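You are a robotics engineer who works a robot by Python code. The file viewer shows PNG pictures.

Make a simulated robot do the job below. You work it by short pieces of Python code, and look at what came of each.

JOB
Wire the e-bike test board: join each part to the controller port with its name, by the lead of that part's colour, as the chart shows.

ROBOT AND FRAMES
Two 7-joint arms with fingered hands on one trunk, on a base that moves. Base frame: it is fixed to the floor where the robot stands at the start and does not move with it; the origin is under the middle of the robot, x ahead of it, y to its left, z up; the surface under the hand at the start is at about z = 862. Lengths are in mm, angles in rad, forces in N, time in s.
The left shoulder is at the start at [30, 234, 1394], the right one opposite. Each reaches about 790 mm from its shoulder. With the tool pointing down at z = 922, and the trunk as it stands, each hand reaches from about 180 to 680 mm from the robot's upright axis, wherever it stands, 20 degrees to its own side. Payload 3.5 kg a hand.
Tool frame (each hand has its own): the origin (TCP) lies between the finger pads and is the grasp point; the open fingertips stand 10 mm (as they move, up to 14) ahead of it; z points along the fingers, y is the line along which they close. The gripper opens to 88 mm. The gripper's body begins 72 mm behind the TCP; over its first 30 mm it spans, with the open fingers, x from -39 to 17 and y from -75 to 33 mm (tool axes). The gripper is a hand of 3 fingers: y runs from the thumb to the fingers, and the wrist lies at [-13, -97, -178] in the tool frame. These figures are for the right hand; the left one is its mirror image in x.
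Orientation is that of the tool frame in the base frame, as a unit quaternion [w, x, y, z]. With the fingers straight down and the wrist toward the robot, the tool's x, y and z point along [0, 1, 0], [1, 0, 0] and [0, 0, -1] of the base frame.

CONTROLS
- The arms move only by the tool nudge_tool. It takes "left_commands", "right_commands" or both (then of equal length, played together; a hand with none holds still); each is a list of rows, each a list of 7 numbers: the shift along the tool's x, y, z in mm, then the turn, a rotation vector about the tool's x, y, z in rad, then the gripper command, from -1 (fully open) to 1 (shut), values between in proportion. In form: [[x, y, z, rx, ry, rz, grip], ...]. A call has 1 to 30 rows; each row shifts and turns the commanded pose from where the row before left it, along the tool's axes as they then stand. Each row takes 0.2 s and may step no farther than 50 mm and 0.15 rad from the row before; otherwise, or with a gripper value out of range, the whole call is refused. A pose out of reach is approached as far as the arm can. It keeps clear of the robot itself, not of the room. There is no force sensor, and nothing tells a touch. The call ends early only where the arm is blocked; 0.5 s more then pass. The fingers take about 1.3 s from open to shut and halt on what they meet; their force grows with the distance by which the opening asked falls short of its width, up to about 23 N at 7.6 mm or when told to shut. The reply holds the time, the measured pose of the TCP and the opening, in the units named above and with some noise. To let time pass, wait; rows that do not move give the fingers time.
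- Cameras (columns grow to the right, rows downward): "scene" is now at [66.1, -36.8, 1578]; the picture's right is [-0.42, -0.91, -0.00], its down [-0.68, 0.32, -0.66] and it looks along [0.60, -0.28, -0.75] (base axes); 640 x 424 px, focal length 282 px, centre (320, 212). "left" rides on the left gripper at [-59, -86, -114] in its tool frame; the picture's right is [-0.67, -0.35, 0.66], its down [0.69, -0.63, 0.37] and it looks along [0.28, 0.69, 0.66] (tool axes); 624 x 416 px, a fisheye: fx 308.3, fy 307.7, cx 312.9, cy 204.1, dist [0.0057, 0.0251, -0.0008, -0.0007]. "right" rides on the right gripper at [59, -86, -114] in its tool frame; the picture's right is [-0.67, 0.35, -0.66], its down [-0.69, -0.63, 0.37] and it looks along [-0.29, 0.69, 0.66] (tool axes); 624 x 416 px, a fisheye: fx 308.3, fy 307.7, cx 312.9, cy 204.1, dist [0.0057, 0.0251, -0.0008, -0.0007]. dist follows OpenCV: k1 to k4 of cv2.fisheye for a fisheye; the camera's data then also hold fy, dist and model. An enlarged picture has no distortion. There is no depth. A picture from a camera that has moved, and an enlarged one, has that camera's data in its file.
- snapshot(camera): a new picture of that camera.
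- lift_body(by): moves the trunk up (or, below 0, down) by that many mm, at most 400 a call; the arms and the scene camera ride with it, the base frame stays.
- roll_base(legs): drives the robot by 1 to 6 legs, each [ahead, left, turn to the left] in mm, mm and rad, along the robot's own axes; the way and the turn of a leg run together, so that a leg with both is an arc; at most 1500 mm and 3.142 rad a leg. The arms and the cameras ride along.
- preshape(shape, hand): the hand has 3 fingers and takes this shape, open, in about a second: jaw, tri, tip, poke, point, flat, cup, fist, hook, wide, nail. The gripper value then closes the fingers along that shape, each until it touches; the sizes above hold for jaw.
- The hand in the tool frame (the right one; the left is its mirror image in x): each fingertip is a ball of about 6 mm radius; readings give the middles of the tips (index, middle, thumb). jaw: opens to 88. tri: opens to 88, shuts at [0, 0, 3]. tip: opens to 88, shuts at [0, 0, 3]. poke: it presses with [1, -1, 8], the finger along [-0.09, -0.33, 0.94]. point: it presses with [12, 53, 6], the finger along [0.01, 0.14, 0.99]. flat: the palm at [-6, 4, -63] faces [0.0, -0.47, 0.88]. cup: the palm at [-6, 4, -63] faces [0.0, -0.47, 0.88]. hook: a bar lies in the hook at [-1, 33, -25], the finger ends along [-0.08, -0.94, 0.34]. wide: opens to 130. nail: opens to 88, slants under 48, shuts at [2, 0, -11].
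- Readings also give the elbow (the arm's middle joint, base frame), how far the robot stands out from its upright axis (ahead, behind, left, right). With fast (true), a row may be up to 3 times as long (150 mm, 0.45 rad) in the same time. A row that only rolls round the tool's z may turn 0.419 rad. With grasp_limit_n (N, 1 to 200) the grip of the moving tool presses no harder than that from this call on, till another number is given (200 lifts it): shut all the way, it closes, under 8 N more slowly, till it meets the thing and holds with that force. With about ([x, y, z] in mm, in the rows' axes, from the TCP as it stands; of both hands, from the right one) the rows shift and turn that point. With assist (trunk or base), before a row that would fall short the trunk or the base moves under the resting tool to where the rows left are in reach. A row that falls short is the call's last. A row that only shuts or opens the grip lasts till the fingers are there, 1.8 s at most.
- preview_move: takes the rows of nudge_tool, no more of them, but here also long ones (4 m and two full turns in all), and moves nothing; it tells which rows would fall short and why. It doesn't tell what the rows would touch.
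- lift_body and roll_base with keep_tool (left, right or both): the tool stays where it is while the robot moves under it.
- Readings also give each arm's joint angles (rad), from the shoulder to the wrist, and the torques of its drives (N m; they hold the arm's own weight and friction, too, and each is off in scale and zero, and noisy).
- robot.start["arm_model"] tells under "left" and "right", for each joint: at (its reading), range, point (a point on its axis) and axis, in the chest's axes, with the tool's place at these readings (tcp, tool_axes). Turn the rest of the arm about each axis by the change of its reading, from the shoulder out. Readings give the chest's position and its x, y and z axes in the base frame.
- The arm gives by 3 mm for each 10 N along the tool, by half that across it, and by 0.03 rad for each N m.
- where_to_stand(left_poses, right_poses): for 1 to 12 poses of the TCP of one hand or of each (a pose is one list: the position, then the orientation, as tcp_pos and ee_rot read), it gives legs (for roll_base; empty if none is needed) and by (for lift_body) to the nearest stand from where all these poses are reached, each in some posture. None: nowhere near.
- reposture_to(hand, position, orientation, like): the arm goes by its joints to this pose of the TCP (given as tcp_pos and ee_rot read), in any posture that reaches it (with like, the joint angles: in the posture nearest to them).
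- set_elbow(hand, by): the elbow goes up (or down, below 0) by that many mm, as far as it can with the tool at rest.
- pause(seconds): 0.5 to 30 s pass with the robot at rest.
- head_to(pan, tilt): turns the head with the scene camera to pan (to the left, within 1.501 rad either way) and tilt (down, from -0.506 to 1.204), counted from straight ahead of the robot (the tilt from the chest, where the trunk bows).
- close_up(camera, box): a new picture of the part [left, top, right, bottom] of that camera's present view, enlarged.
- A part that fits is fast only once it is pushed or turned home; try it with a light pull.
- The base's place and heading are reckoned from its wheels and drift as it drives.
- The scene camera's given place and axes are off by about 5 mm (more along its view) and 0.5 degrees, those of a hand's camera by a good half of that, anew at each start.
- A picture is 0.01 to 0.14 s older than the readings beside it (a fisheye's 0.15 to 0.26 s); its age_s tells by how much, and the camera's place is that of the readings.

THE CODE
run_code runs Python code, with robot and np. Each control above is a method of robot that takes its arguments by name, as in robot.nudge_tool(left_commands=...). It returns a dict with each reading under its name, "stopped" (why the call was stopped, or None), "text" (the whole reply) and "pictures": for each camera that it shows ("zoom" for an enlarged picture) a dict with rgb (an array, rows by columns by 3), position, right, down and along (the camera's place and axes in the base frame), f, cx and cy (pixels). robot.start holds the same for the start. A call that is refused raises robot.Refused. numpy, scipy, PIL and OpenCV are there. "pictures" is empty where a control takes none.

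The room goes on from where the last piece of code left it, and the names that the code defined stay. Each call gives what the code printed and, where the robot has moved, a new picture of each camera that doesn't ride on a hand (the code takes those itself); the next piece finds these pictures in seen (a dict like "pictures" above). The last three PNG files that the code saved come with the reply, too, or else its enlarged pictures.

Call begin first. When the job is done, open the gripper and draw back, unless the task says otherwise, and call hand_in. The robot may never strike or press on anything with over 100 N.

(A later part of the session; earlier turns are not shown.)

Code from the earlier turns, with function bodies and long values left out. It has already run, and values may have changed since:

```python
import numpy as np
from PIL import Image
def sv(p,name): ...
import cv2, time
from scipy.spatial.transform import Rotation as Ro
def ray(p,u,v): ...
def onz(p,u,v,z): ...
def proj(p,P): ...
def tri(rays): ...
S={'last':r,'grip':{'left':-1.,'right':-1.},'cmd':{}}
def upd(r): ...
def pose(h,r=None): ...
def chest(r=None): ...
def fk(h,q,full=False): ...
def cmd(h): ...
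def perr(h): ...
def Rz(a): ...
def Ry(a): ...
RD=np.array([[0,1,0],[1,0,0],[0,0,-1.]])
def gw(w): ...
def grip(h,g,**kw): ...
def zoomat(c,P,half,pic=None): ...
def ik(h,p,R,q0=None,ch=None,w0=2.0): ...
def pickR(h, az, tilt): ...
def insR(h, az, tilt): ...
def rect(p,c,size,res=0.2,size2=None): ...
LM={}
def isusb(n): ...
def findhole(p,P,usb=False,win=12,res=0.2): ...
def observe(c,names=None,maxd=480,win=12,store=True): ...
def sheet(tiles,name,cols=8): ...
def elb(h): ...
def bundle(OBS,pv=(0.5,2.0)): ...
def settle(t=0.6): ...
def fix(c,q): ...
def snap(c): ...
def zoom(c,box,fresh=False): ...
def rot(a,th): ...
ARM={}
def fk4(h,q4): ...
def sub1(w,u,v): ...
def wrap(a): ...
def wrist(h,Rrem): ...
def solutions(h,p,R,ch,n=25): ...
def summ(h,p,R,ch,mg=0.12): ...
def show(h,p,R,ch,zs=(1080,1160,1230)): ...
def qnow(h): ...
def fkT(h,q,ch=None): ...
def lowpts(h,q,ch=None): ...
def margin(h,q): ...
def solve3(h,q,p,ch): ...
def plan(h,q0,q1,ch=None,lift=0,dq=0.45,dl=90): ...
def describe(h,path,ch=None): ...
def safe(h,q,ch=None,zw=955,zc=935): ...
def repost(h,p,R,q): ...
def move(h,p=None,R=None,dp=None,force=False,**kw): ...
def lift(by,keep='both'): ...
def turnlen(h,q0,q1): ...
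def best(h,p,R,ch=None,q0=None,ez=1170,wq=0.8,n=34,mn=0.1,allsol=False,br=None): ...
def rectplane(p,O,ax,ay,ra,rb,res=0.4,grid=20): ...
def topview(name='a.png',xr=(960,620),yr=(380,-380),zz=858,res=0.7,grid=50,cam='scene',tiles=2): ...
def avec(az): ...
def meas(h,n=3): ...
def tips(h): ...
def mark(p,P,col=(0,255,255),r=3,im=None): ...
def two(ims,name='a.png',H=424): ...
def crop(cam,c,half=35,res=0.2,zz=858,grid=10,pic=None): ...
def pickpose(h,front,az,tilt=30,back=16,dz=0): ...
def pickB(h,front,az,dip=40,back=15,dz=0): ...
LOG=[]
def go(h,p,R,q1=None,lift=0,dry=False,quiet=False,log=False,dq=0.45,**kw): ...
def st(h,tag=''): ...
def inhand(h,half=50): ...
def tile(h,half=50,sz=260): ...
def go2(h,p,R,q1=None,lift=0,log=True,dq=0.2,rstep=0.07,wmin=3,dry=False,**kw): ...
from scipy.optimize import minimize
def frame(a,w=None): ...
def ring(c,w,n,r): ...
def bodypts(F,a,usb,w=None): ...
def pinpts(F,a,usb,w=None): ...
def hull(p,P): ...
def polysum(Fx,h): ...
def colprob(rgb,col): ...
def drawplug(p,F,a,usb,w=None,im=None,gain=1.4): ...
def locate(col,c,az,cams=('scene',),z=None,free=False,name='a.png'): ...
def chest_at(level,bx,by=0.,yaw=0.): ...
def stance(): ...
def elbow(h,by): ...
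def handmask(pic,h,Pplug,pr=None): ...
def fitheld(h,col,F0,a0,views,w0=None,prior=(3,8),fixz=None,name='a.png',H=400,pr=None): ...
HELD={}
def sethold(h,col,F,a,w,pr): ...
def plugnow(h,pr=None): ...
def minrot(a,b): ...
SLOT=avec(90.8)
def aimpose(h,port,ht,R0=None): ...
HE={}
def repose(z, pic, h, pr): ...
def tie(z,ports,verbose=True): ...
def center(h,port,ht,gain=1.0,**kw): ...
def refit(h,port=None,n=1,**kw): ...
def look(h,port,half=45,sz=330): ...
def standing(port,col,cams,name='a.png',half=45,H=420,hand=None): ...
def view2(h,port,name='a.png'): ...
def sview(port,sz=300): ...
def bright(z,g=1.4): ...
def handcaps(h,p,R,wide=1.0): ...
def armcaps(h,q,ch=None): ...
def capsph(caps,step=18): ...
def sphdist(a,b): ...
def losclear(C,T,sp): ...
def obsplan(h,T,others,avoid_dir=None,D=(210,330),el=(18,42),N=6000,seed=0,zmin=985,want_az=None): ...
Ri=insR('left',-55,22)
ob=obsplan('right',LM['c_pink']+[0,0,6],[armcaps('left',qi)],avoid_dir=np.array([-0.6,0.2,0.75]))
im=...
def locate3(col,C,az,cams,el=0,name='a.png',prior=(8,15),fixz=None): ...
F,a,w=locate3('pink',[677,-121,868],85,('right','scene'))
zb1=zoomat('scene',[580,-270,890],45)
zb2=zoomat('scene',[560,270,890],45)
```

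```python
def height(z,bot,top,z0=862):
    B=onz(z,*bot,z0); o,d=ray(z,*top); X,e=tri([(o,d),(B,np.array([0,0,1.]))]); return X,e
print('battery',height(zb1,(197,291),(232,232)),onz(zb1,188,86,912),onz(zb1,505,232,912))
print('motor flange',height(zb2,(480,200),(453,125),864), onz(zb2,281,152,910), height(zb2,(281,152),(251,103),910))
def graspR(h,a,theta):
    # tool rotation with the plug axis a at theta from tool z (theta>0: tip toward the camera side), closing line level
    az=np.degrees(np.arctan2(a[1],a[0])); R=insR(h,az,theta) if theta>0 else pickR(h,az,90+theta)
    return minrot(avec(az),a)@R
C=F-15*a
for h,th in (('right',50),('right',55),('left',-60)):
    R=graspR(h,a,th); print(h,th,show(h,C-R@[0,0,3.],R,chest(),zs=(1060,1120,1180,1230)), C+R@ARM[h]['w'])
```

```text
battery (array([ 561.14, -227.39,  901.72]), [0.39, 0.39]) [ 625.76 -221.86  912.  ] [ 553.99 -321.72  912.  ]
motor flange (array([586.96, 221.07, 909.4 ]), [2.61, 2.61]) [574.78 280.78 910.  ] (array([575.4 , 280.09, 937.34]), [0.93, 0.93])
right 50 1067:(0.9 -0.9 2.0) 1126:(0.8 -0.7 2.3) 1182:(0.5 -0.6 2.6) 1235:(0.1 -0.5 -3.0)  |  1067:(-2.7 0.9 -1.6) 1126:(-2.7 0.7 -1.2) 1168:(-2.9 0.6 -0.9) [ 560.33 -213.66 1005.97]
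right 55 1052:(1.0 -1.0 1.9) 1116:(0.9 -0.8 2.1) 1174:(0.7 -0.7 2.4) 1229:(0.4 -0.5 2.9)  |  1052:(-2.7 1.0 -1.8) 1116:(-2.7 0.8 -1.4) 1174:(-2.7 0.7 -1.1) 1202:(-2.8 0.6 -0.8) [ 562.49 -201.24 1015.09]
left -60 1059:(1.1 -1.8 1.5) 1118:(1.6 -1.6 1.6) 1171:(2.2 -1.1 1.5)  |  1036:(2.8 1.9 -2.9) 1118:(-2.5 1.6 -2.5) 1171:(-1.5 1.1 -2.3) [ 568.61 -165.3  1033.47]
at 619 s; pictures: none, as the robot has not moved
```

```python
PK={}
def hover(h,col,F,a,theta,back=15,ez=1120,br=-1,open_=25,cams=None,fixz=None,ht=14,lift_=25,q7=None):
    R=graspR(h,a,theta); C=F-back*a; P=C-R@[0,0,3.]
    if S['last'][h+'_shape']!='tip': upd(robot.preshape(shape='tip',hand=h))
    if abs(S['last'][h+'_grip_width']-open_)>4: grip(h,gw(open_),grasp_limit_n=4)
    sol=[s for s in best(h,P+[0,0,55],R,ez=ez,br=br,allsol=True) if q7 is None or np.sign(s[1][6])==q7]
    assert sol,'no posture'
    assert go(h,P+[0,0,55],R,q1=sol[0][1],lift=lift_)
    move(h,P+[0,0,ht],step=12,quiet=True); settle()
    F2,a2,w2=locate3(col,F-14*a,np.degrees(np.arctan2(a[1],a[0])),cams or (h,),el=np.degrees(np.arcsin(a[2])),prior=(2,4),fixz=fixz)
    PK[h]=dict(col=col,F=F2,a=a2,theta=theta,back=back,err=perr(h)[0]); print('shift',F2-F,'err',perr(h)[0],qnow(h),elb(h).round())
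def grab(h,dz=0,up=25,F=None,force=4):
    d=PK[h]; F=d['F'] if F is None else F; a=d['a']; R=graspR(h,a,d['theta']); C=F-d['back']*a+[0,0,dz]; P=C-R@[0,0,3.]-0.5*d['err']
    move(h,P+[0,0,5],R,step=6,quiet=True); move(h,P,step=3,quiet=True); settle(); print('tips',tips(h)[::2].ravel(),'target',C); T=[tile(h,50,300)]
    grip(h,1.0,grasp_limit_n=force); settle(2); T.append(tile(h,50,300))
    pr=pose(h); t=np.array(S['last'][h+'_fingertips']); Ft=R.T@(F-C)+[0,(t[0,1]+t[2,1])/2,3]
    HELD[h]=dict(col=d['col'],F=Ft,a=R.T@a,w=np.array([0,1.,0]))
    move(h,dp=[0,0,up],step=5,quiet=True); settle(); T.append(tile(h,50,300)); print('width',S['last'][h+'_grip_width'],S['last'][h+'_fingertips'][::2]); sheet(T,'a.png',3)
hover('right','pink',F,a,50,cams=('right','scene'),q7=1)
```

```text
right width 24.9 tips [[0.0, 17.9, 3.2], [-7.6, -3.3, -39.3], [-0.1, -19.2, 2.2]] 
right at [ 674.33 -122.65  923.8 ] elbow [ 397. -452. 1118.] q [ 1.38  1.18 -1.27  1.96  1.07 -0.9   2.03]
pink front [ 674.98 -106.61  868.15] az 82.3 el 0.8 w [-0.99  0.13  0.  ]
shift [-2.24 -0.18  3.4 ] err [ 0.46 -0.62  0.49] [ 1.28  1.12 -1.27  1.91  0.93 -0.85  2.04] [ 398. -448. 1088.]
at 626 s; pictures: scene, a.png
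```

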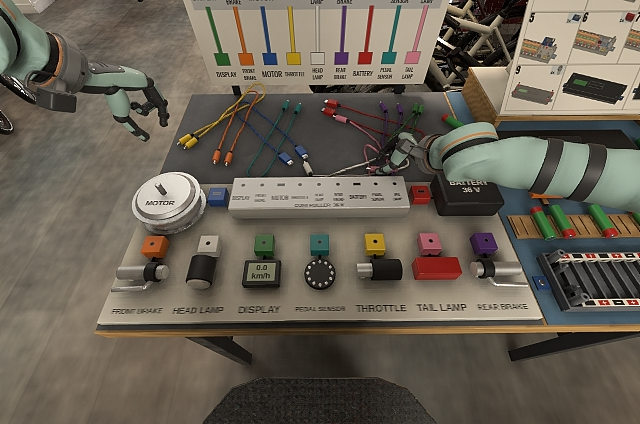

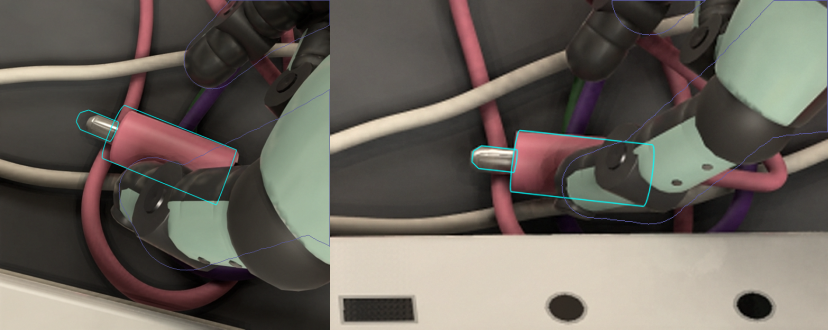

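```python
_colprob=colprob
def fitheld(h,col,F0,a0,views,w0=None,prior=(3,8),fixz=None,name='a.png',H=400,pr=None):
    usb=col in('red','blue'); V=[]; C0=F0-a0*14; a0,e1,e2=frame(a0,w0)
    for zz in views:
        prb=colprob(zz['rgb'],col); m=handmask(zz,h,C0,pr); mm=((C0-zz['position'])@zz['along'])/zz['f']; k=mm**2
        r=int(2.9/mm); ker=cv2.getStructuringElement(cv2.MORPH_ELLIPSE,(2*r+1,2*r+1))
        op=cv2.morphologyEx(((prb>0.5)|m).astype(np.uint8),cv2.MORPH_OPEN,ker); op=cv2.dilate(op,np.ones((5,5),np.uint8))>0
        sc_=np.where(m,0.4*prb,np.where(op,prb-0.5,np.minimum(prb-0.5,-0.2)))
        V.append((zz,np.c_[np.zeros(len(prb)),np.cumsum(sc_,1)],k,m))
    def un(x):
        Rr=Ro.from_rotvec(np.radians(2*(x[3]*e1+x[4]*e2+(x[5]*a0 if usb else 0)))).as_matrix(); a=Rr@a0; return C0+x[:3]+a*14,a,Rr@e1
    def cost(x):
        F,a,w=un(x); c=-sum(polysum(Fx,hull(zz,bodypts(F,a,usb,w)))*k for zz,Fx,k,m in V)+(x[:3]@x[:3])/prior[0]**2+4*(x[3:]@x[3:])/prior[1]**2
        if fixz is not None: c+=20*((F[2]-fixz)**2+(F[2]-28*a[2]-fixz)**2)
        return c
    n=6 if usb else 5; x=np.zeros(n)
    for sc_ in (3,1.5,0.7): x=minimize(cost,x,method='Nelder-Mead',options=dict(initial_simplex=np.r_[[x],x+sc_*np.eye(n)],xatol=.03,fatol=.02)).x
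    F,a,w=un(x); ims=[]; S['score']=-cost(x)
    for zz,Fx,k,m in V:
        im=drawplug(zz,F,a,usb,w); cs,_=cv2.findContours(m.astype(np.uint8),cv2.RETR_LIST,cv2.CHAIN_APPROX_SIMPLE); cv2.drawContours(im,cs,-1,(90,90,160),1); ims.append(im)
    if name: two(ims,name,H=H)
    return F,a,w
F2,a2,w2=locate3('pink',F-14*a,80,('right','scene'),el=-5.7,prior=(2,4))
z=zoomat('right',F-14*a,50); two([drawplug(z,F,a,False),(np.repeat(colprob(z['rgb'],'pink')[...,None],3,2)*255).astype(np.uint8)],'b.png',H=400)
```

```text
pink front [ 675.38 -106.91  867.41] az 82.7 el 1.6 w [-0.99  0.13  0.  ]
at 626 s; pictures: a.png, b.png
```

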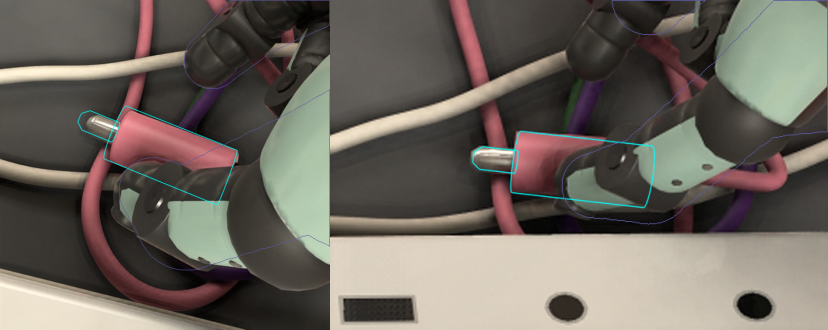

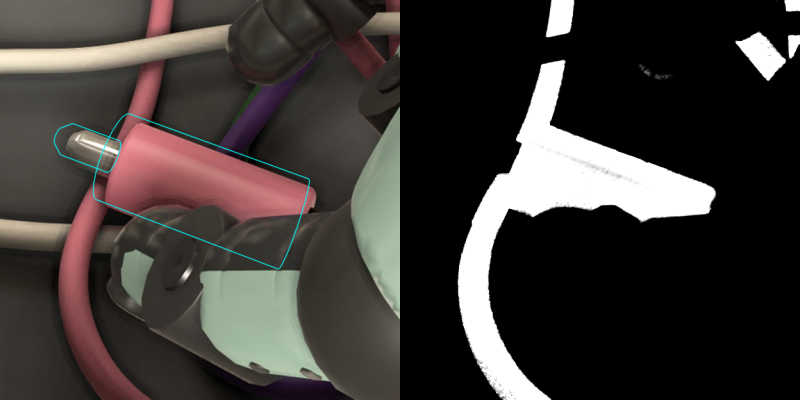

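```python
u,v=proj(z,F)[0]; Fc=onz(z,u+12*1.56,v+8*1.56,F[2]); print(Fc-F)
PK['right'].update(F=Fc,a=a)
grab('right',dz=-0.5)
```

```text
[-0.76 -2.03  0.  ]
tips [ 691.19 -126.45  866.09  654.52 -120.79  866.79] target [ 673.9  -123.17  865.73]
right width 9.3 tips [[1.1, 7.8, 3.0], [-6.7, -3.4, -42.7], [-0.2, -12.9, 2.6]] 
width 9.3 [[1.1, 7.8, 3.0], [-0.2, -12.9, 2.6]]
at 634 s; pictures: scene, a.png
```

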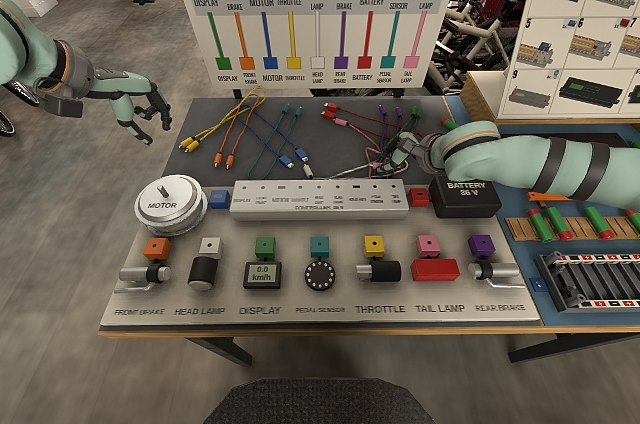

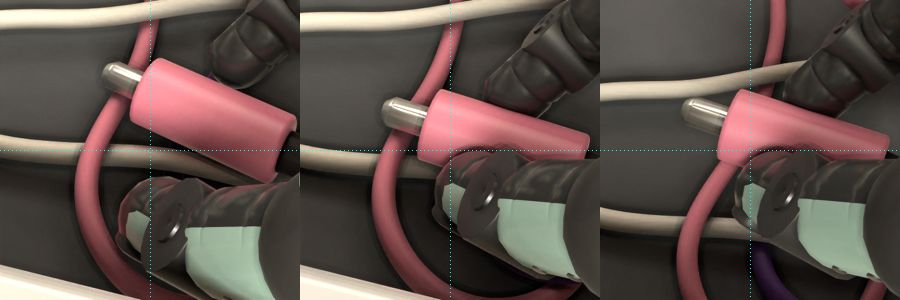

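```python
def elbow_for(h,wps,need=0.25,zlo=1040):
    # choose the elbow height (now) that gives the best joint margin along the next waypoints; returns wanted change
    q=qnow(h); p0,R0=cmd(h); z0=elb(h)[2]
    def score(q):
        m=margin(h,q); ze=1e9
        for p,R in wps:
            q,e,pts=ik(h,p,R,q); m=min(m,margin(h,q)-(1 if e>2 else 0)); ze=min(ze,pts[3][2])
        return min(m,0.45)-max(0,zlo-ze)/100
    s0=score(q)
    if s0>=need: return 0,s0
    out=[(s0,0)]
    for sg in (1,-1):
        qq=q.copy()
        for i in range(14):
            P,Rr,pts,axs=fk(h,qq,True); J=np.r_[np.cross(axs,P-pts).T,200*axs.T]; n=np.linalg.svd(J)[2][-1]
            dz=(chest()[1]@(np.cross(axs[:3],pts[3]-pts[:3]).T@n[:3]))[2]
            if abs(dz)<25: break
            qq,e,pts=ik(h,p0,R0,qq+n*np.sign(dz)*sg*0.1)
            if e>2 or margin(h,qq)<0.05 or pts[3][2]<zlo-15: break
            out.append((score(qq)-0.0003*abs(pts[3][2]-z0),pts[3][2]-z0))
    s,dz=max(out); return dz,s
def turn(h,P1,R1,step=12,rdeg=12,log=False,via=None,hold=True):
    p0,R0=cmd(h); P1=np.array(P1,float); rv=Ro.from_matrix(R0.T@R1).as_rotvec(); n=int(max(1,np.ceil(np.degrees(np.linalg.norm(rv))/rdeg),np.ceil(np.linalg.norm(P1-p0)/45)))
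    W=[(p0+(P1-p0)*i/n+[0,0,(via or 0)*np.sin(np.pi*i/n)],R0@Ro.from_rotvec(rv*i/n).as_matrix()) for i in range(1,n+1)]; LOG.clear()
    for i,(p,R) in enumerate(W):
        dz,s=elbow_for(h,W[i:i+2])
        if abs(dz)>8: r=upd(robot.set_elbow(hand=h,by=float(dz))); print('  elbow',round(dz),elb(h).round(),round(s,2))
        if not move(h,p,R,step=step,rstep=0.06,quiet=True): return False
        if log: settle(0.5); LOG.append(tile(h,50,200))
        if hold and S['last'][h+'_grip_width']<1.5: print('LOST at',i,n); return False
    print(h,'at',pose(h)[0],'w',S['last'][h+'_grip_width'],'q',qnow(h),'elbow',elb(h).round()); return True
move('right',[675,-125,925],step=8)
P1,R1=aimpose('right',LM['c_pink'],14,R0=insR('right',80,140)); print(P1)
turn('right',P1,R1,log=True,via=10); sheet(LOG,'b.png',8)
F,a,w=refit('right','c_pink',prior=(3,8))
```

```text
right at [ 675.68 -125.45  924.9 ] err [ 0.68 -0.45 -0.1 ] rerr(mrad) [-3. -1.  2.] w 9.3
[ 612.79 -139.99  937.75]
LOST at 7 8
  tie c_pink [-0.2   0.09 -0.37] 11.4 37
  tie c_pink [-0.02  0.07 -0.04] 13.6 36
held F [ 2.93 -1.44  6.08] a [0.28 0.55 0.79] moved [ 0.88 -1.1  10.73] world a [ 0.47 -0.51 -0.72]
tip-port [ 5.7  -5.57 27.62]
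at 650 s; pictures: scene, b.png, a.png
```

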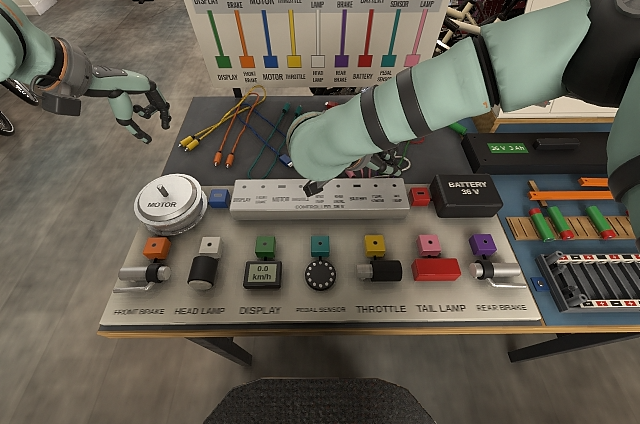

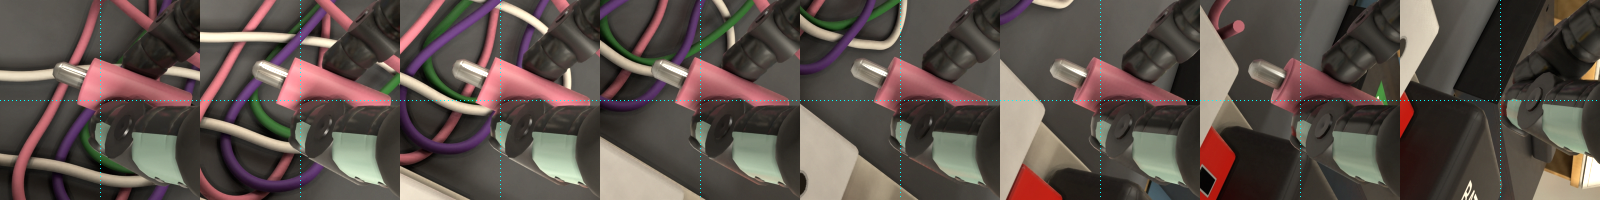

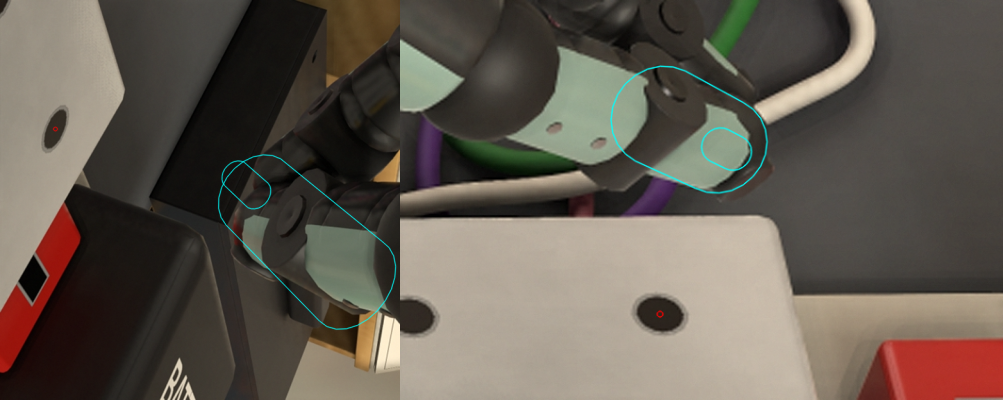

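```python
grip('right',gw(24),grasp_limit_n=4)
move('right',dp=[0,20,60])
assert go('right',[690,-130,1010],Rz(50)@Ry(10)@RD,br=-1); settle()
def handtop(h,xr=(860,610),yr=(120,-260),name='a.png',res=0.45):
    pic=snap(h); im=rectplane(zoomat(h,[np.mean(xr),np.mean(yr),858],150,pic),np.array([0,0,858]),np.array([0,1.,0]),np.array([1.,0,0]),yr,xr,res,20); Image.fromarray(np.clip(im*1.3,0,255).astype(np.uint8)).save(name)
handtop('right',yr=(80,-300))
```

```text
right width 23.5 tips [[-0.1, 17.3, 3.5], [-7.4, -2.9, -39.2], [0.5, -17.6, 2.4]] 
right at [ 612.81 -120.33  997.8 ] err [ 0.02 -0.34  0.05] rerr(mrad) [-3. -3.  4.] w 24.0
right at [ 689.87 -130.66 1008.3 ] elbow [ 444. -383. 1170.] q [ 1.65  0.96 -1.17  1.44  2.08 -1.45  0.39]
at 659 s; pictures: scene, a.png
```

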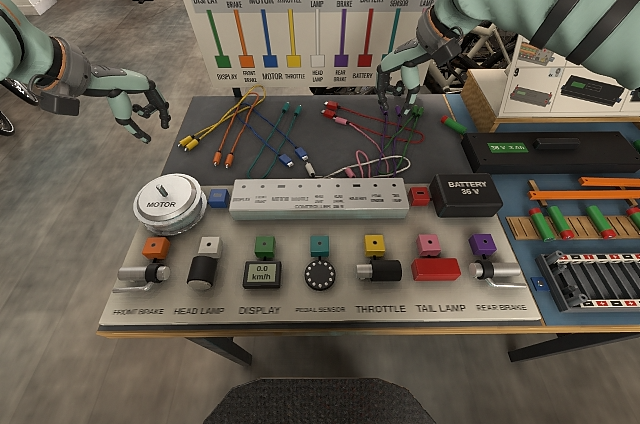

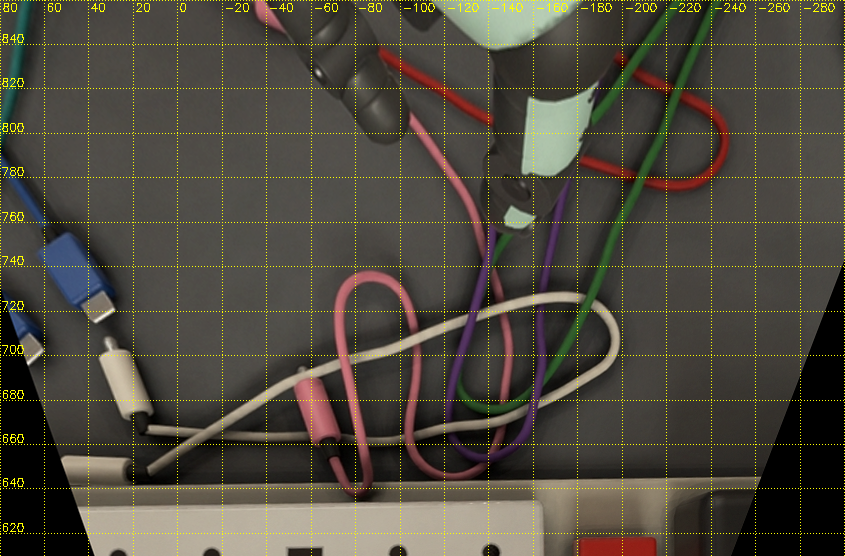

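```python
assert go('right',[600,-300,1030],Rz(50)@RD,br=-1)
ZP=857.8
def jawpose(h,F,a,tilt=15,back=15.5,roll=3,zi=None):
    sx=1 if h=='right' else -1; az=np.degrees(np.arctan2(a[1],a[0])); R=minrot(avec(az),a)@pickR(h,az,tilt)
    Rr=Ro.from_rotvec(a*np.radians(roll)).as_matrix()
    if (Rr@R)[2,1]<R[2,1]: Rr=Rr.T
    R=Rr@R; C=F-back*a; P=C-R@[-2*sx,0,3.2]
    P[2]+=(C[2]-0.8 if zi is None else zi)-(P+R@[5*sx,10,3.2])[2]
    return P,R
def hover(h,col,F,a,tilt=15,back=15.5,ez=1150,br=-1,open_=24,cams=None,onmat=True,ht=14,lift_=25,q7=None,roll=3):
    P,R=jawpose(h,F,a,tilt,back,roll)
    if S['last'][h+'_shape']!='jaw': upd(robot.preshape(shape='jaw',hand=h))
    if abs(S['last'][h+'_grip_width']-open_)>3: grip(h,gw(open_),grasp_limit_n=10)
    sol=[s for s in best(h,P+[0,0,55],R,ez=ez,br=br,allsol=True) if q7 is None or np.sign(s[1][6])==q7]
    assert sol,'no posture'
    assert go(h,P+[0,0,55],R,q1=sol[0][1],lift=lift_)
    turn(h,P+[0,0,ht],R,hold=False); settle()
    F2,a2,w2=locate3(col,F-14*a,np.degrees(np.arctan2(a[1],a[0])),cams or (h,),el=np.degrees(np.arcsin(a[2])),prior=(2,4),fixz=F[2] if onmat else None)
    PK[h]=dict(col=col,F=F2,a=a2,tilt=tilt,back=back,roll=roll,err=perr(h)[0]); print('shift',F2-F,'err',perr(h)[0])
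def grab(h,dz=-0.5,up=25,force=6):
    d=PK[h]; F,a=d['F'],d['a']; P,R=jawpose(h,F,a,d['tilt'],d['back'],d['roll']); Pc=P+[0,0,dz]-0.5*d['err']
    move(h,Pc+[0,0,5],R,step=6,quiet=True); move(h,Pc,step=3,quiet=True); settle(); print('tips z',tips(h)[:,2],'err',perr(h)[0]); T=[tile(h,50,300)]
    grip(h,1.0,grasp_limit_n=force); settle(2); T.append(tile(h,50,300))
    t=np.array(S['last'][h+'_fingertips']); Ft=R.T@(F-P); Ft[1]=((t[0,1]+t[1,1])/2+t[2,1])/2
    HELD[h]=dict(col=d['col'],F=Ft,a=R.T@a,w=np.array([0,1.,0]))
    move(h,dp=[0,0,up],step=5,quiet=True); settle(); T.append(tile(h,50,300)); print('width',S['last'][h+'_grip_width'],S['last'][h+'_fingertips']); sheet(T,'a.png',3)
F,a,w=locate3('white',[688,24,ZP],20,('scene','left'),fixz=ZP,name='b.png')
hover('left','white',F,a)
```

```text
right at [ 598.91 -300.52 1030.4 ] elbow [ 288. -516. 1179.] q [ 1.26  1.62 -0.89  1.85  2.32 -1.22 -0.01]
white front [702.55  28.54 857.74] az 21.9 el -0.1 w [-0.37  0.93  0.  ]
left width 23.9 tips [[-5.0, 16.6, 2.8], [9.1, 17.3, 3.2], [0.4, -16.9, 2.1]] 
left at [685.72  22.5  915.7 ] elbow [ 463.  350. 1140.] q [ 1.64  0.83 -1.44  1.62  1.56 -0.79  0.21]
left at [686.65  21.14 876.  ] w 25.3 q [ 1.58  0.8  -1.48  1.59  1.46 -0.72  0.22] elbow [ 467.  345. 1117.]
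white front [704.91  29.61 857.75] az 24.0 el 0.0 w [-0.41  0.91  0.  ]
shift [2.37 1.07 0.01] err [ 1.47 -0.58  1.57]
at 672 s; pictures: scene, b.png, a.png
```

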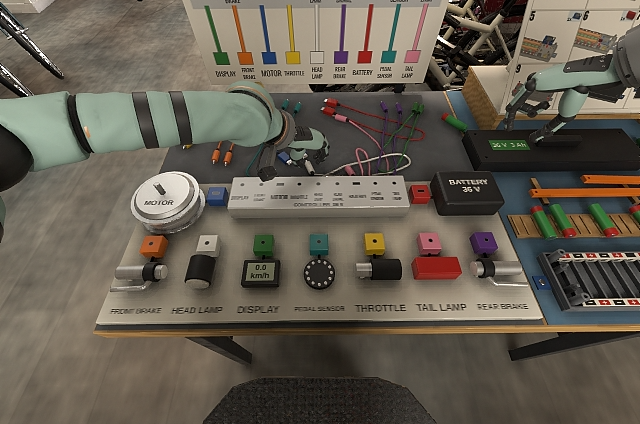

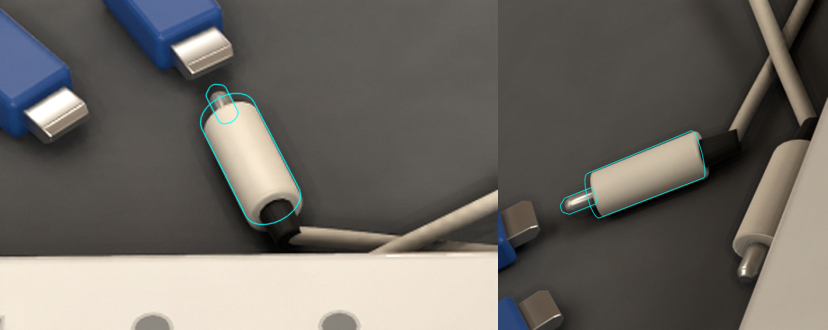

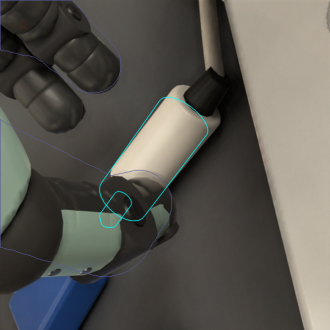

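```python
def reliefpts(F,a,w=None):
    a,w,n=frame(a,w); return np.r_[ring(F-a*28,w,n,3.9),ring(F-a*37,w,n,2.9)]
def fitheld(h,col,F0,a0,views,w0=None,prior=(3,8),fixz=None,name='a.png',H=400,pr=None):
    usb=col in('red','blue'); V=[]; C0=F0-a0*14; a0,e1,e2=frame(a0,w0); cs_=lambda s:np.c_[np.zeros(len(s)),np.cumsum(s,1)]
    for zz in views:
        prb=colprob(zz['rgb'],col); m=handmask(zz,h,C0,pr); mm=((C0-zz['position'])@zz['along'])/zz['f']; k=mm**2
        r=int(2.9/mm); ker=cv2.getStructuringElement(cv2.MORPH_ELLIPSE,(2*r+1,2*r+1))
        op=cv2.morphologyEx(((prb>0.5)|m).astype(np.uint8),cv2.MORPH_OPEN,ker); op=cv2.dilate(op,np.ones((5,5),np.uint8))>0
        sc_=np.where(m,0.4*prb,np.where(op,prb-0.5,np.minimum(prb-0.5,-0.2)))
        Vv=cv2.GaussianBlur(zz['rgb'],(0,0),1).max(2)/255.; bl=np.clip((0.17-Vv)/0.05,0,1); sb=np.where(m,0,0.8*(bl-0.5)-0.5*prb)
        V.append((zz,cs_(sc_),k,m,cs_(sb),(zz['position']-(F0-28*a0))@a0<0))
    def un(x):
        Rr=Ro.from_rotvec(np.radians(2*(x[3]*e1+x[4]*e2+(x[5]*a0 if usb else 0)))).as_matrix(); a=Rr@a0; return C0+x[:3]+a*14,a,Rr@e1
    def cost(x):
        F,a,w=un(x); c=(x[:3]@x[:3])/prior[0]**2+4*(x[3:]@x[3:])/prior[1]**2
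        for zz,Fx,k,m,Fb,rear in V:
            hb=hull(zz,bodypts(F,a,usb,w)); s=polysum(Fx,hb)
            if rear:
                hr=hull(zz,reliefpts(F,a)); s+=polysum(Fb,hr); ar,hi=cv2.intersectConvexConvex(hb.astype(np.float32),hr.astype(np.float32))
                if ar>4 and hi is not None and len(hi)>2:
                    hi=hi.reshape(-1,2).astype(float); s-=polysum(Fx,hi)*np.sign(cv2.contourArea(hi.astype(np.float32),True))
            c-=s*k
        if fixz is not None: c+=20*((F[2]-fixz)**2+(F[2]-28*a[2]-fixz)**2)
        return c
    n=6 if usb else 5; x=np.zeros(n)
    for sc_ in (3,1.5,0.7): x=minimize(cost,x,method='Nelder-Mead',options=dict(initial_simplex=np.r_[[x],x+sc_*np.eye(n)],xatol=.03,fatol=.02)).x
    F,a,w=un(x); ims=[]; S['score']=-cost(x)
    for v in V: ims.append(drawplug(v[0],F,a,usb,w))
    if name: two(ims,name,H=H)
    return F,a,w
def drawplug(p,F,a,usb,w=None,im=None,gain=1.4):
    im=np.clip(p['rgb']*gain,0,255).astype(np.uint8) if im is None else im
    for P in (bodypts(F,a,usb,w),pinpts(F,a,usb,w),reliefpts(F,a)): cv2.polylines(im,[((hull(p,P)-.5)*8).astype(np.int32)],True,(0,255,255),1,cv2.LINE_AA,3)
    return im
F2,a2,w2=locate3('white',F-14*a,22,('left',),prior=(2,4),fixz=ZP,name='b.png'); PK['left'].update(F=F2,a=a2)
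grab('left')
```

```text
white front [700.31  27.49 857.82] az 21.6 el 0.2 w [-0.37  0.93  0.  ]
tips z [858.95 861.96 857.93] err [-1.    0.51  2.25]
left width 8.3 tips [[-5.6, 10.8, 3.8], [9.7, 8.9, 4.3], [-0.2, -11.2, 2.4]] 
width 8.2 [[-4.5, 10.1, 3.3], [9.5, 9.2, 2.5], [-0.2, -11.2, 2.4]]
at 679 s; pictures: scene, b.png, a.png
```

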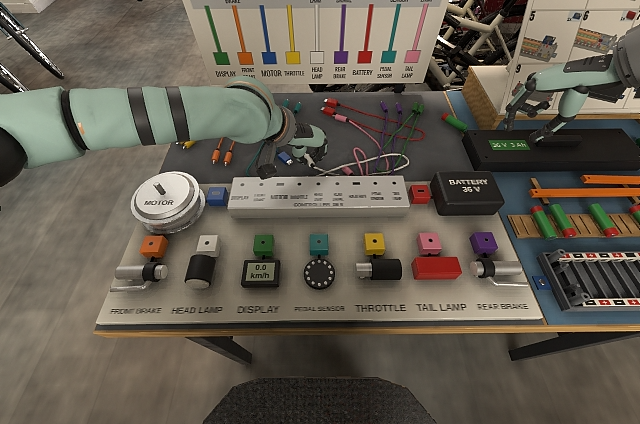

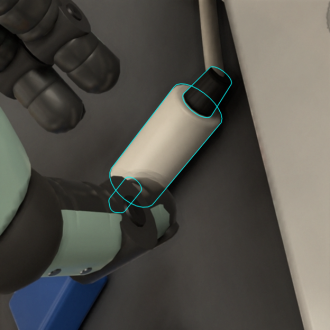

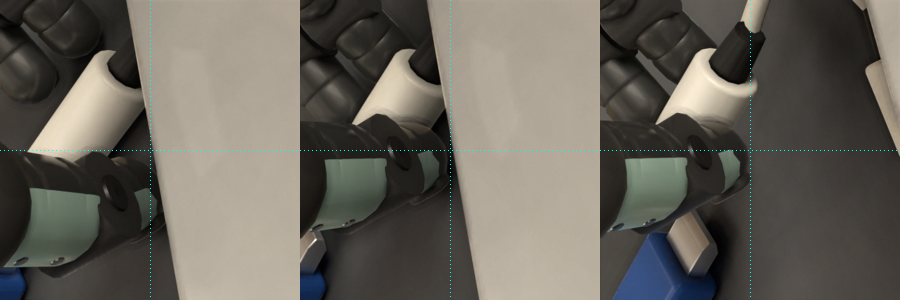

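```python
move('left',[700,15,935],step=10)
try: go2('left',[690,5,935],insR('left',-60,15),br=-1,dq=0.22,wmin=2,ez=1190)
finally: sheet([cv2.resize(t,(200,200)) for t in LOG],'a.png',7)
```

```text
left at [701.09  13.79 934.6 ] err [ 1.09 -1.21 -0.4 ] rerr(mrad) [ 2.  3. -0.] w 8.2
0 dq=0.01 683.4 7.2 [-4.5, 10.1, 3.3] [0.2, -11.1, 2.8]
1 dq=0.02 685.6 7.2 [-4.5, 10.1, 3.3] [0.2, -11.1, 2.8]
2 dq=0.02 687.8 7.5 [-4.5, 10.1, 3.3] [0.2, -11.1, 2.8]
3 dq=0.01 689.9 7.5 [-4.5, 10.1, 3.3] [0.2, -11.1, 2.8]
4 dq=0.02 691.8 7.4 [-4.5, 10.1, 3.3] [0.2, -11.1, 2.8]
5 dq=0.06 693.8 7.4 [-4.5, 10.1, 3.3] [0.2, -11.1, 2.8]
6 dq=0.09 695.8 7.4 [-4.5, 10.1, 3.3] [-0.6, -10.1, 3.2]
7 dq=0.14 697.9 7.1 [-4.5, 10.1, 3.3] [-0.6, -10.1, 3.2]
8 dq=0.19 699.9 7.1 [-4.5, 10.1, 3.3] [-0.6, -10.1, 3.2]
9 dq=0.20 702.0 7.0 [-4.5, 10.1, 3.3] [1.7, -10.0, 2.2]
10 dq=0.14 704.3 7.0 [-4.5, 10.1, 3.3] [1.7, -10.0, 2.2]
left at [691.17   4.58 932.9 ] elbow [ 476.  288. 1194.] q [ 1.94  0.66 -2.22  1.89  0.17 -1.34 -2.01]
at 704 s; pictures: scene, a.png
```

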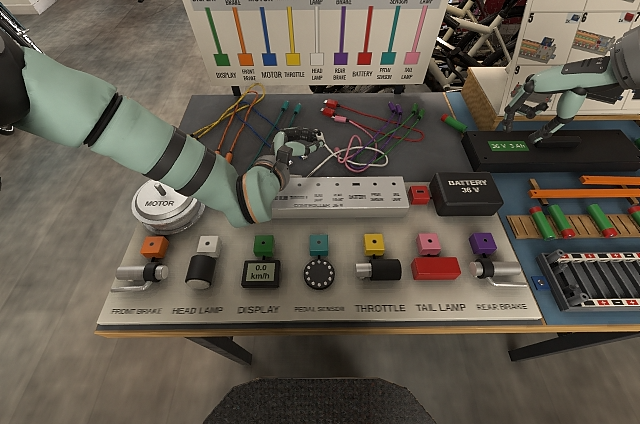

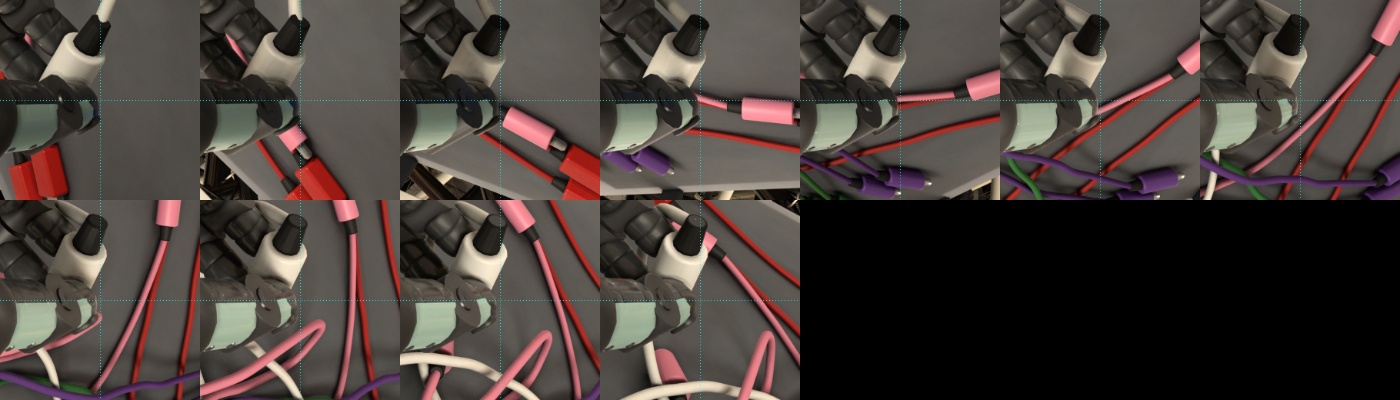

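```python
P1,R1=aimpose('left',LM['c_white'],14); turn('left',P1,R1)
def observer(h,T,go_=True,**kw):
    o='left' if h=='right' else 'right'; p,R=cmd(o); own=(R@HE[o][0]); own=own/np.linalg.norm(own)
    ob=obsplan(h,T,[armcaps(o,qnow(o))],avoid_dir=own,**kw)
    if ob and go_: return go2(h,ob[0],ob[1],q1=ob[2],log=False,dq=0.3,rstep=0.12,wmin=-1)
    return ob
observer('right',LM['c_white']+[0,0,10])
F,a,w=refit('left','c_white',cams=('left','right','scene'),prior=(4,10))
```

```text
left at [607.12   4.97 938.4 ] w 7.0 q [ 1.89  0.71 -2.15  2.2   0.31 -1.68 -2.02] elbow [ 478.  302. 1184.]
observer right [666. -41. 987.] view from [ 0.07 -0.87  0.5 ] dist 218 108
Traceback (most recent call last):
  File "code110", line 8, in <module>
    observer('right',LM['c_white']+[0,0,10])
    ~~~~~~~~^^^^^^^^^^^^^^^^^^^^^^^^^^^^^^^^
  File "code110", line 6, in observer
    if ob and go_: return go2(h,ob[0],ob[1],q1=ob[2],log=False,dq=0.3,rstep=0.12,wmin=-1)
                          ~~~^^^^^^^^^^^^^^^^^^^^^^^^^^^^^^^^^^^^^^^^^^^^^^^^^^^^^^^^^^^^
  File "code63", line 11, in go2
    if not move(h,P,Rq,step=12,rstep=rstep,quiet=True): return False
           ~~~~^^^^^^^^^^^^^^^^^^^^^^^^^^^^^^^^^^^^^^^
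  File "code29", line 70, in move
    if bad or e>3: raise RuntimeError(f'guard {h} {bad} e={e:.1f} q={q} {lowpts(h,q)}')
                   ^^^^^^^^^^^^^^^^^^^^^^^^^^^^^^^^^^^^^^^^^^^^^^^^^^^^^^^^^^^^^^^^^^^^
RuntimeError: guard right ['elbow'] e=0.0 q=[ 0.73  1.08 -0.5   1.88  2.26 -0.46 -0.64] {'tcp': array([ 643.97, -126.82,  999.97]), 'elbow': array([ 329.39, -474.28, 1001.16]), 'wrist': array([ 559.3 , -306.55, 1041.09]), 'cam': array([ 522.23, -220.05, 1018.98])}
at 713 s; pictures: scene
```

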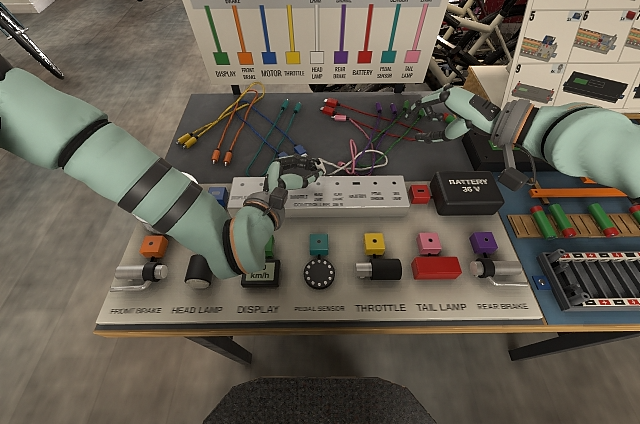

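```python
elbow('right',80)
F,a,w=refit('left','c_white',cams=('left','right','scene'),prior=(4,10))
```

```text
elbow [ 317. -511. 1114.] [ 1.06  1.45 -0.96  2.04  2.4  -0.1  -0.72]  [ 0.85 -0.92 -0.38]
  tie c_white [ 0.61 -3.03  1.5 ] 1.6 45
  tie c_purple [ 0.84 -2.05  2.  ] 2.3 34
  tie c_yellow [ 1.03 -0.21  0.34] 14.5 35
  tie c_white [ 1.09 -0.25  0.38] 7.5 34
  tie c_yellow [2.31 1.25 2.02] 0.7 75
  tie c_white [-0.02  0.   -0.01] 8.7 36
  tie c_purple [-0.03  0.06 -0.03] 11.7 37
held F [10.17  0.66 15.76] a [ 0.84 -0.05  0.54] moved [ 5.98 -7.52  4.39] world a [ 0.11 -0.3  -0.95]
tip-port [  6.84 -10.26  18.09]
at 715 s; pictures: scene, a.png
```

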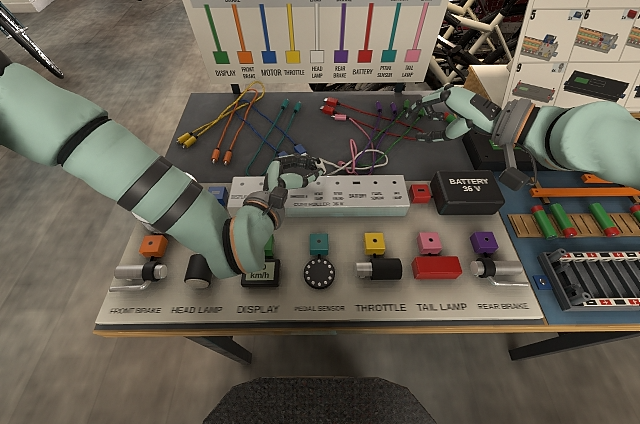

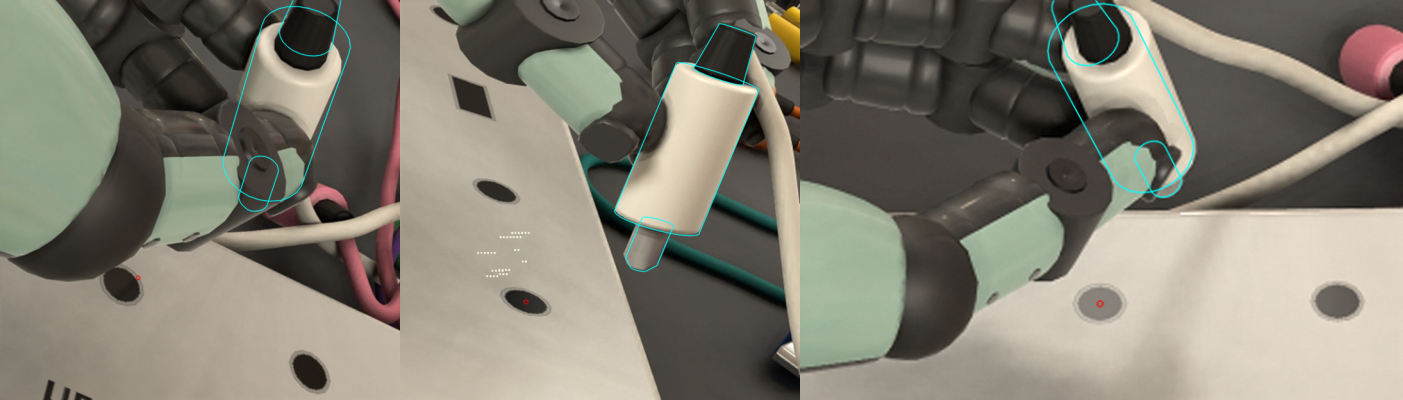

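```python
def tie(z,ports,verbose=False):
    sh=[]; H,W=z['rgb'].shape[:2]
    for n in ports:
        P=LM[n]; u,v=proj(z,P)[0]
        if not(25<u<W-25 and 25<v<H-25): continue
        q,s,ar,im=findhole(z,P,isusb(n),win=7); d=(q-z['position']); d/=np.linalg.norm(d); e=P-q; e-=d*(e@d)
        if verbose: print('  tie',n,e,round(s,1),round(ar))
        if s>2.2 and np.linalg.norm(e)<5 and ((65<ar<110) if isusb(n) else (27<ar<46)): sh.append((e,s))
    z=dict(z); z['tie']=None
    if sh: z['tie']=np.average([x[0] for x in sh],0,[min(x[1],10)**2 for x in sh]); z['position']=z['position']+z['tie']
    return z
BIAS={}
def refit(h,port,cams=None,name='a.png',prior=(2,5),H=380,half=34):
    settle(0.5); pr=pose(h); b=BIAS.get(h,np.zeros(3)); F,a,w=plugnow(h,(pr[0]+b,pr[1])); views=[]; near=[k for k in LM if np.linalg.norm(LM[k]-LM[port])<40]
    for c in cams or S['cams']:
        pic=snap(c); d=np.linalg.norm(F-pic['position'])
        z=tie(zoomat(c,F-a*8-(b if c==h else 0),max(half*pic['f']/d,14 if c=='scene' else 30),pic),near)
        if z['tie'] is None: z['position']=z['position']+BIAS.get(c,np.zeros(3))
        else: BIAS[c]=z['tie']
        views.append(z)
    b=BIAS.get(h,np.zeros(3)); pr=(pr[0]+b,pr[1]); F,a,w=plugnow(h,pr)
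    F2,a2,w2=fitheld(h,HELD[h]['col'],F,a,views,w0=w,prior=prior,name=None,pr=pr)
    sethold(h,HELD[h]['col'],F2,a2,w2,pr); usb=HELD[h]['col'] in ('red','blue'); S['views']=views; S['fit']=(F2,a2,w2)
    print('held',HELD[h]['F'].round(1),HELD[h]['a'],'| a',a2,'tip-port',(F2+9*a2-LM[port]).round(1),('yaw %.1f'%np.degrees(np.arcsin(np.cross(SLOT,w2*np.sign(w2@SLOT))[2])) if usb else ''),'ties',[None if z['tie'] is None else z['tie'].round(1).tolist() for z in views])
    if name: two([mark(z,[LM[port]],(255,0,0),im=drawplug(z,F2,a2,usb,w2,gain=1.2)) for z in views],name,H=H)
    return F2,a2,w2
def aim(h,port,ht,rot=True,step=4):
    # move so that the last fitted pin tip comes ht over the port, upright
    F,a,w=S['fit']; tip=F+9*a; p0,R0=cmd(h); Q=np.eye(3)
    if rot:
        Q=minrot(a,np.array([0,0,-1.]))
        if HELD[h]['col'] in('red','blue'): w1=Q@w; Q=minrot(w1*np.sign(w1@SLOT),SLOT)@Q
    r=R0@(HELD[h]['F']+9*HELD[h]['a']); tgt=LM[port]+[0,0,ht]
    return turn(h,p0+(tgt-tip)+r-Q@r,Q@R0,step=step,rdeg=8)
S['cams']=('left','right','scene')
refit('left','c_white',prior=(4,10),name=None)
aim('left','c_white',8); refit('left','c_white');
```

```text
held [ 9.8  0.5 15.7] [ 0.85 -0.02  0.52] | a [ 0.13 -0.26 -0.96] tip-port [  6.9 -10.1  18.4]  ties [None, [1.1, -0.3, 0.4], [-0.1, 0.1, -0.1]]
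LOST at 2 3
held [ 11.8 -12.1  26.5] [ 0.71 -0.51  0.49] | a [-0.41 -0.29 -0.87] tip-port [-12.  -16.9   2.7]  ties [[-2.0, -1.3, -1.1], [1.0, -0.2, 0.4], [-0.1, 0.1, -0.1]]
at 718 s; pictures: scene, a.png
```

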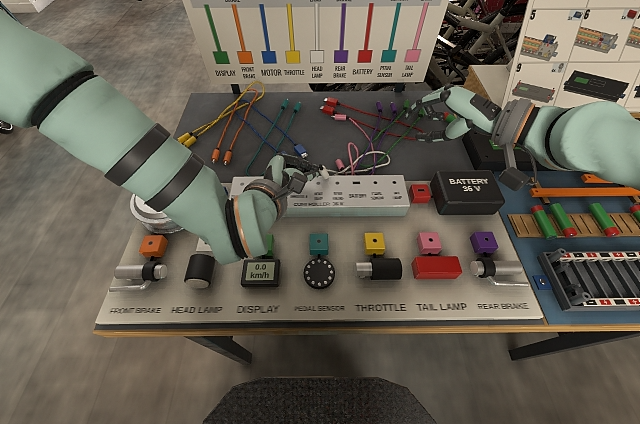

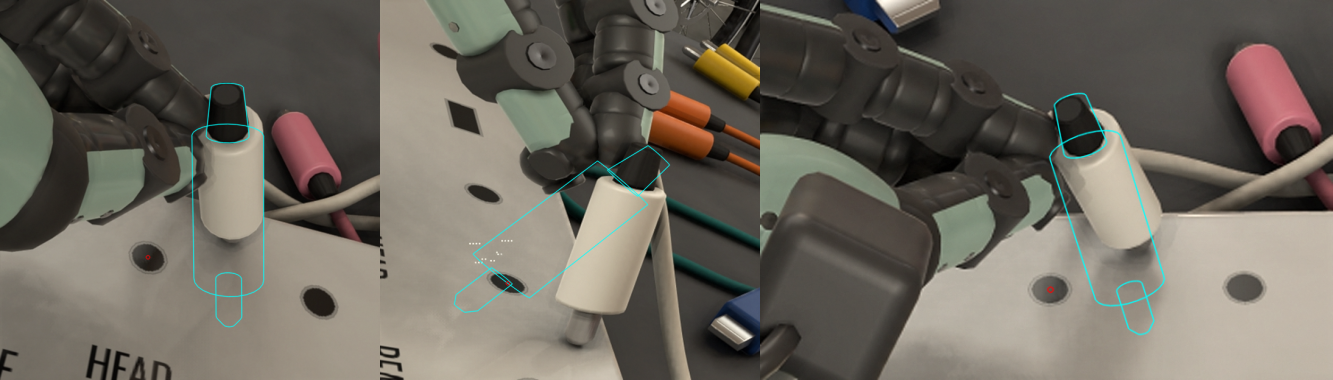

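```python
zl,zr,zs=S['views']; kl=624/380; ks=424/380
tip,e1=tri([ray(zr,(577-380)*kl,345*kl),ray(zs,(1135-760)*ks,255*ks)]); top,e2=tri([ray(zl,228*kl,95*kl),ray(zr,(650-380)*kl,150*kl),ray(zs,(1072-760)*ks,103*ks)]); print(tip,e1,top,e2)
a=(tip-top)/np.linalg.norm(tip-top)
F,a,w=fitheld('left','white',tip-9*a,a,[zl,zr,zs],prior=(1.5,3),H=380); print(F,a); p,R=pose('left'); p=p+BIAS['left']; print('tool',R.T@(F-p),R.T@a,R.T@(F-15*a-p),S['last']['left_fingertips'],R[:,2])
```

```text
[619.58 -13.33 895.72] [1.01, 1.01] [612.82  -1.67 941.22] [0.45, 0.22, 0.66]
[617.41 -12.22 906.51] [ 0.15 -0.3  -0.94]
tool [ 9.1   3.15 35.18] [ 0.63 -0.04  0.78] [-0.35  3.77 23.54] [[-5.5, 4.1, 3.7], [8.7, 2.5, 2.5], [0.8, -3.1, 2.2]] [ 0.43 -0.74 -0.52]
at 718 s; pictures: a.png
```

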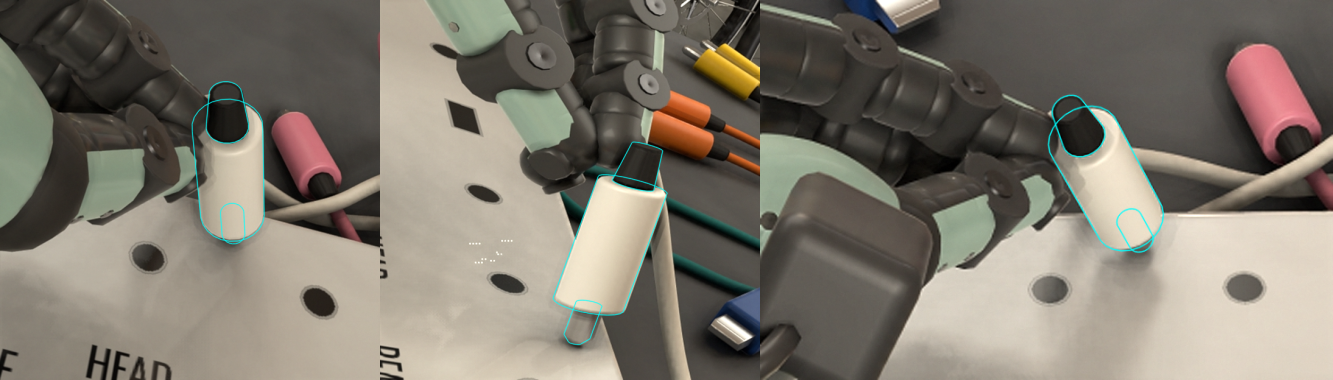

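```python
grip('left',gw(26)); settle(1)
def look3(P,cams=('left','right','scene'),half=45,name='a.png',H=380):
    vs=[]
    for c in cams:
        pic=snap(c); d=np.linalg.norm(np.array(P)-pic['position']); vs.append(zoomat(c,P,max(half*pic['f']/d,14 if c=='scene' else 30),pic))
    two([bright(z,1.2) for z in vs],name,H=H); return vs
vs=look3([615,-8,920])
```

```text
left width 23.4 tips [[-4.2, 18.1, 3.4], [9.3, 19.4, 3.8], [-0.5, -18.9, 2.8]]
at 720 s; pictures: scene, a.png
```

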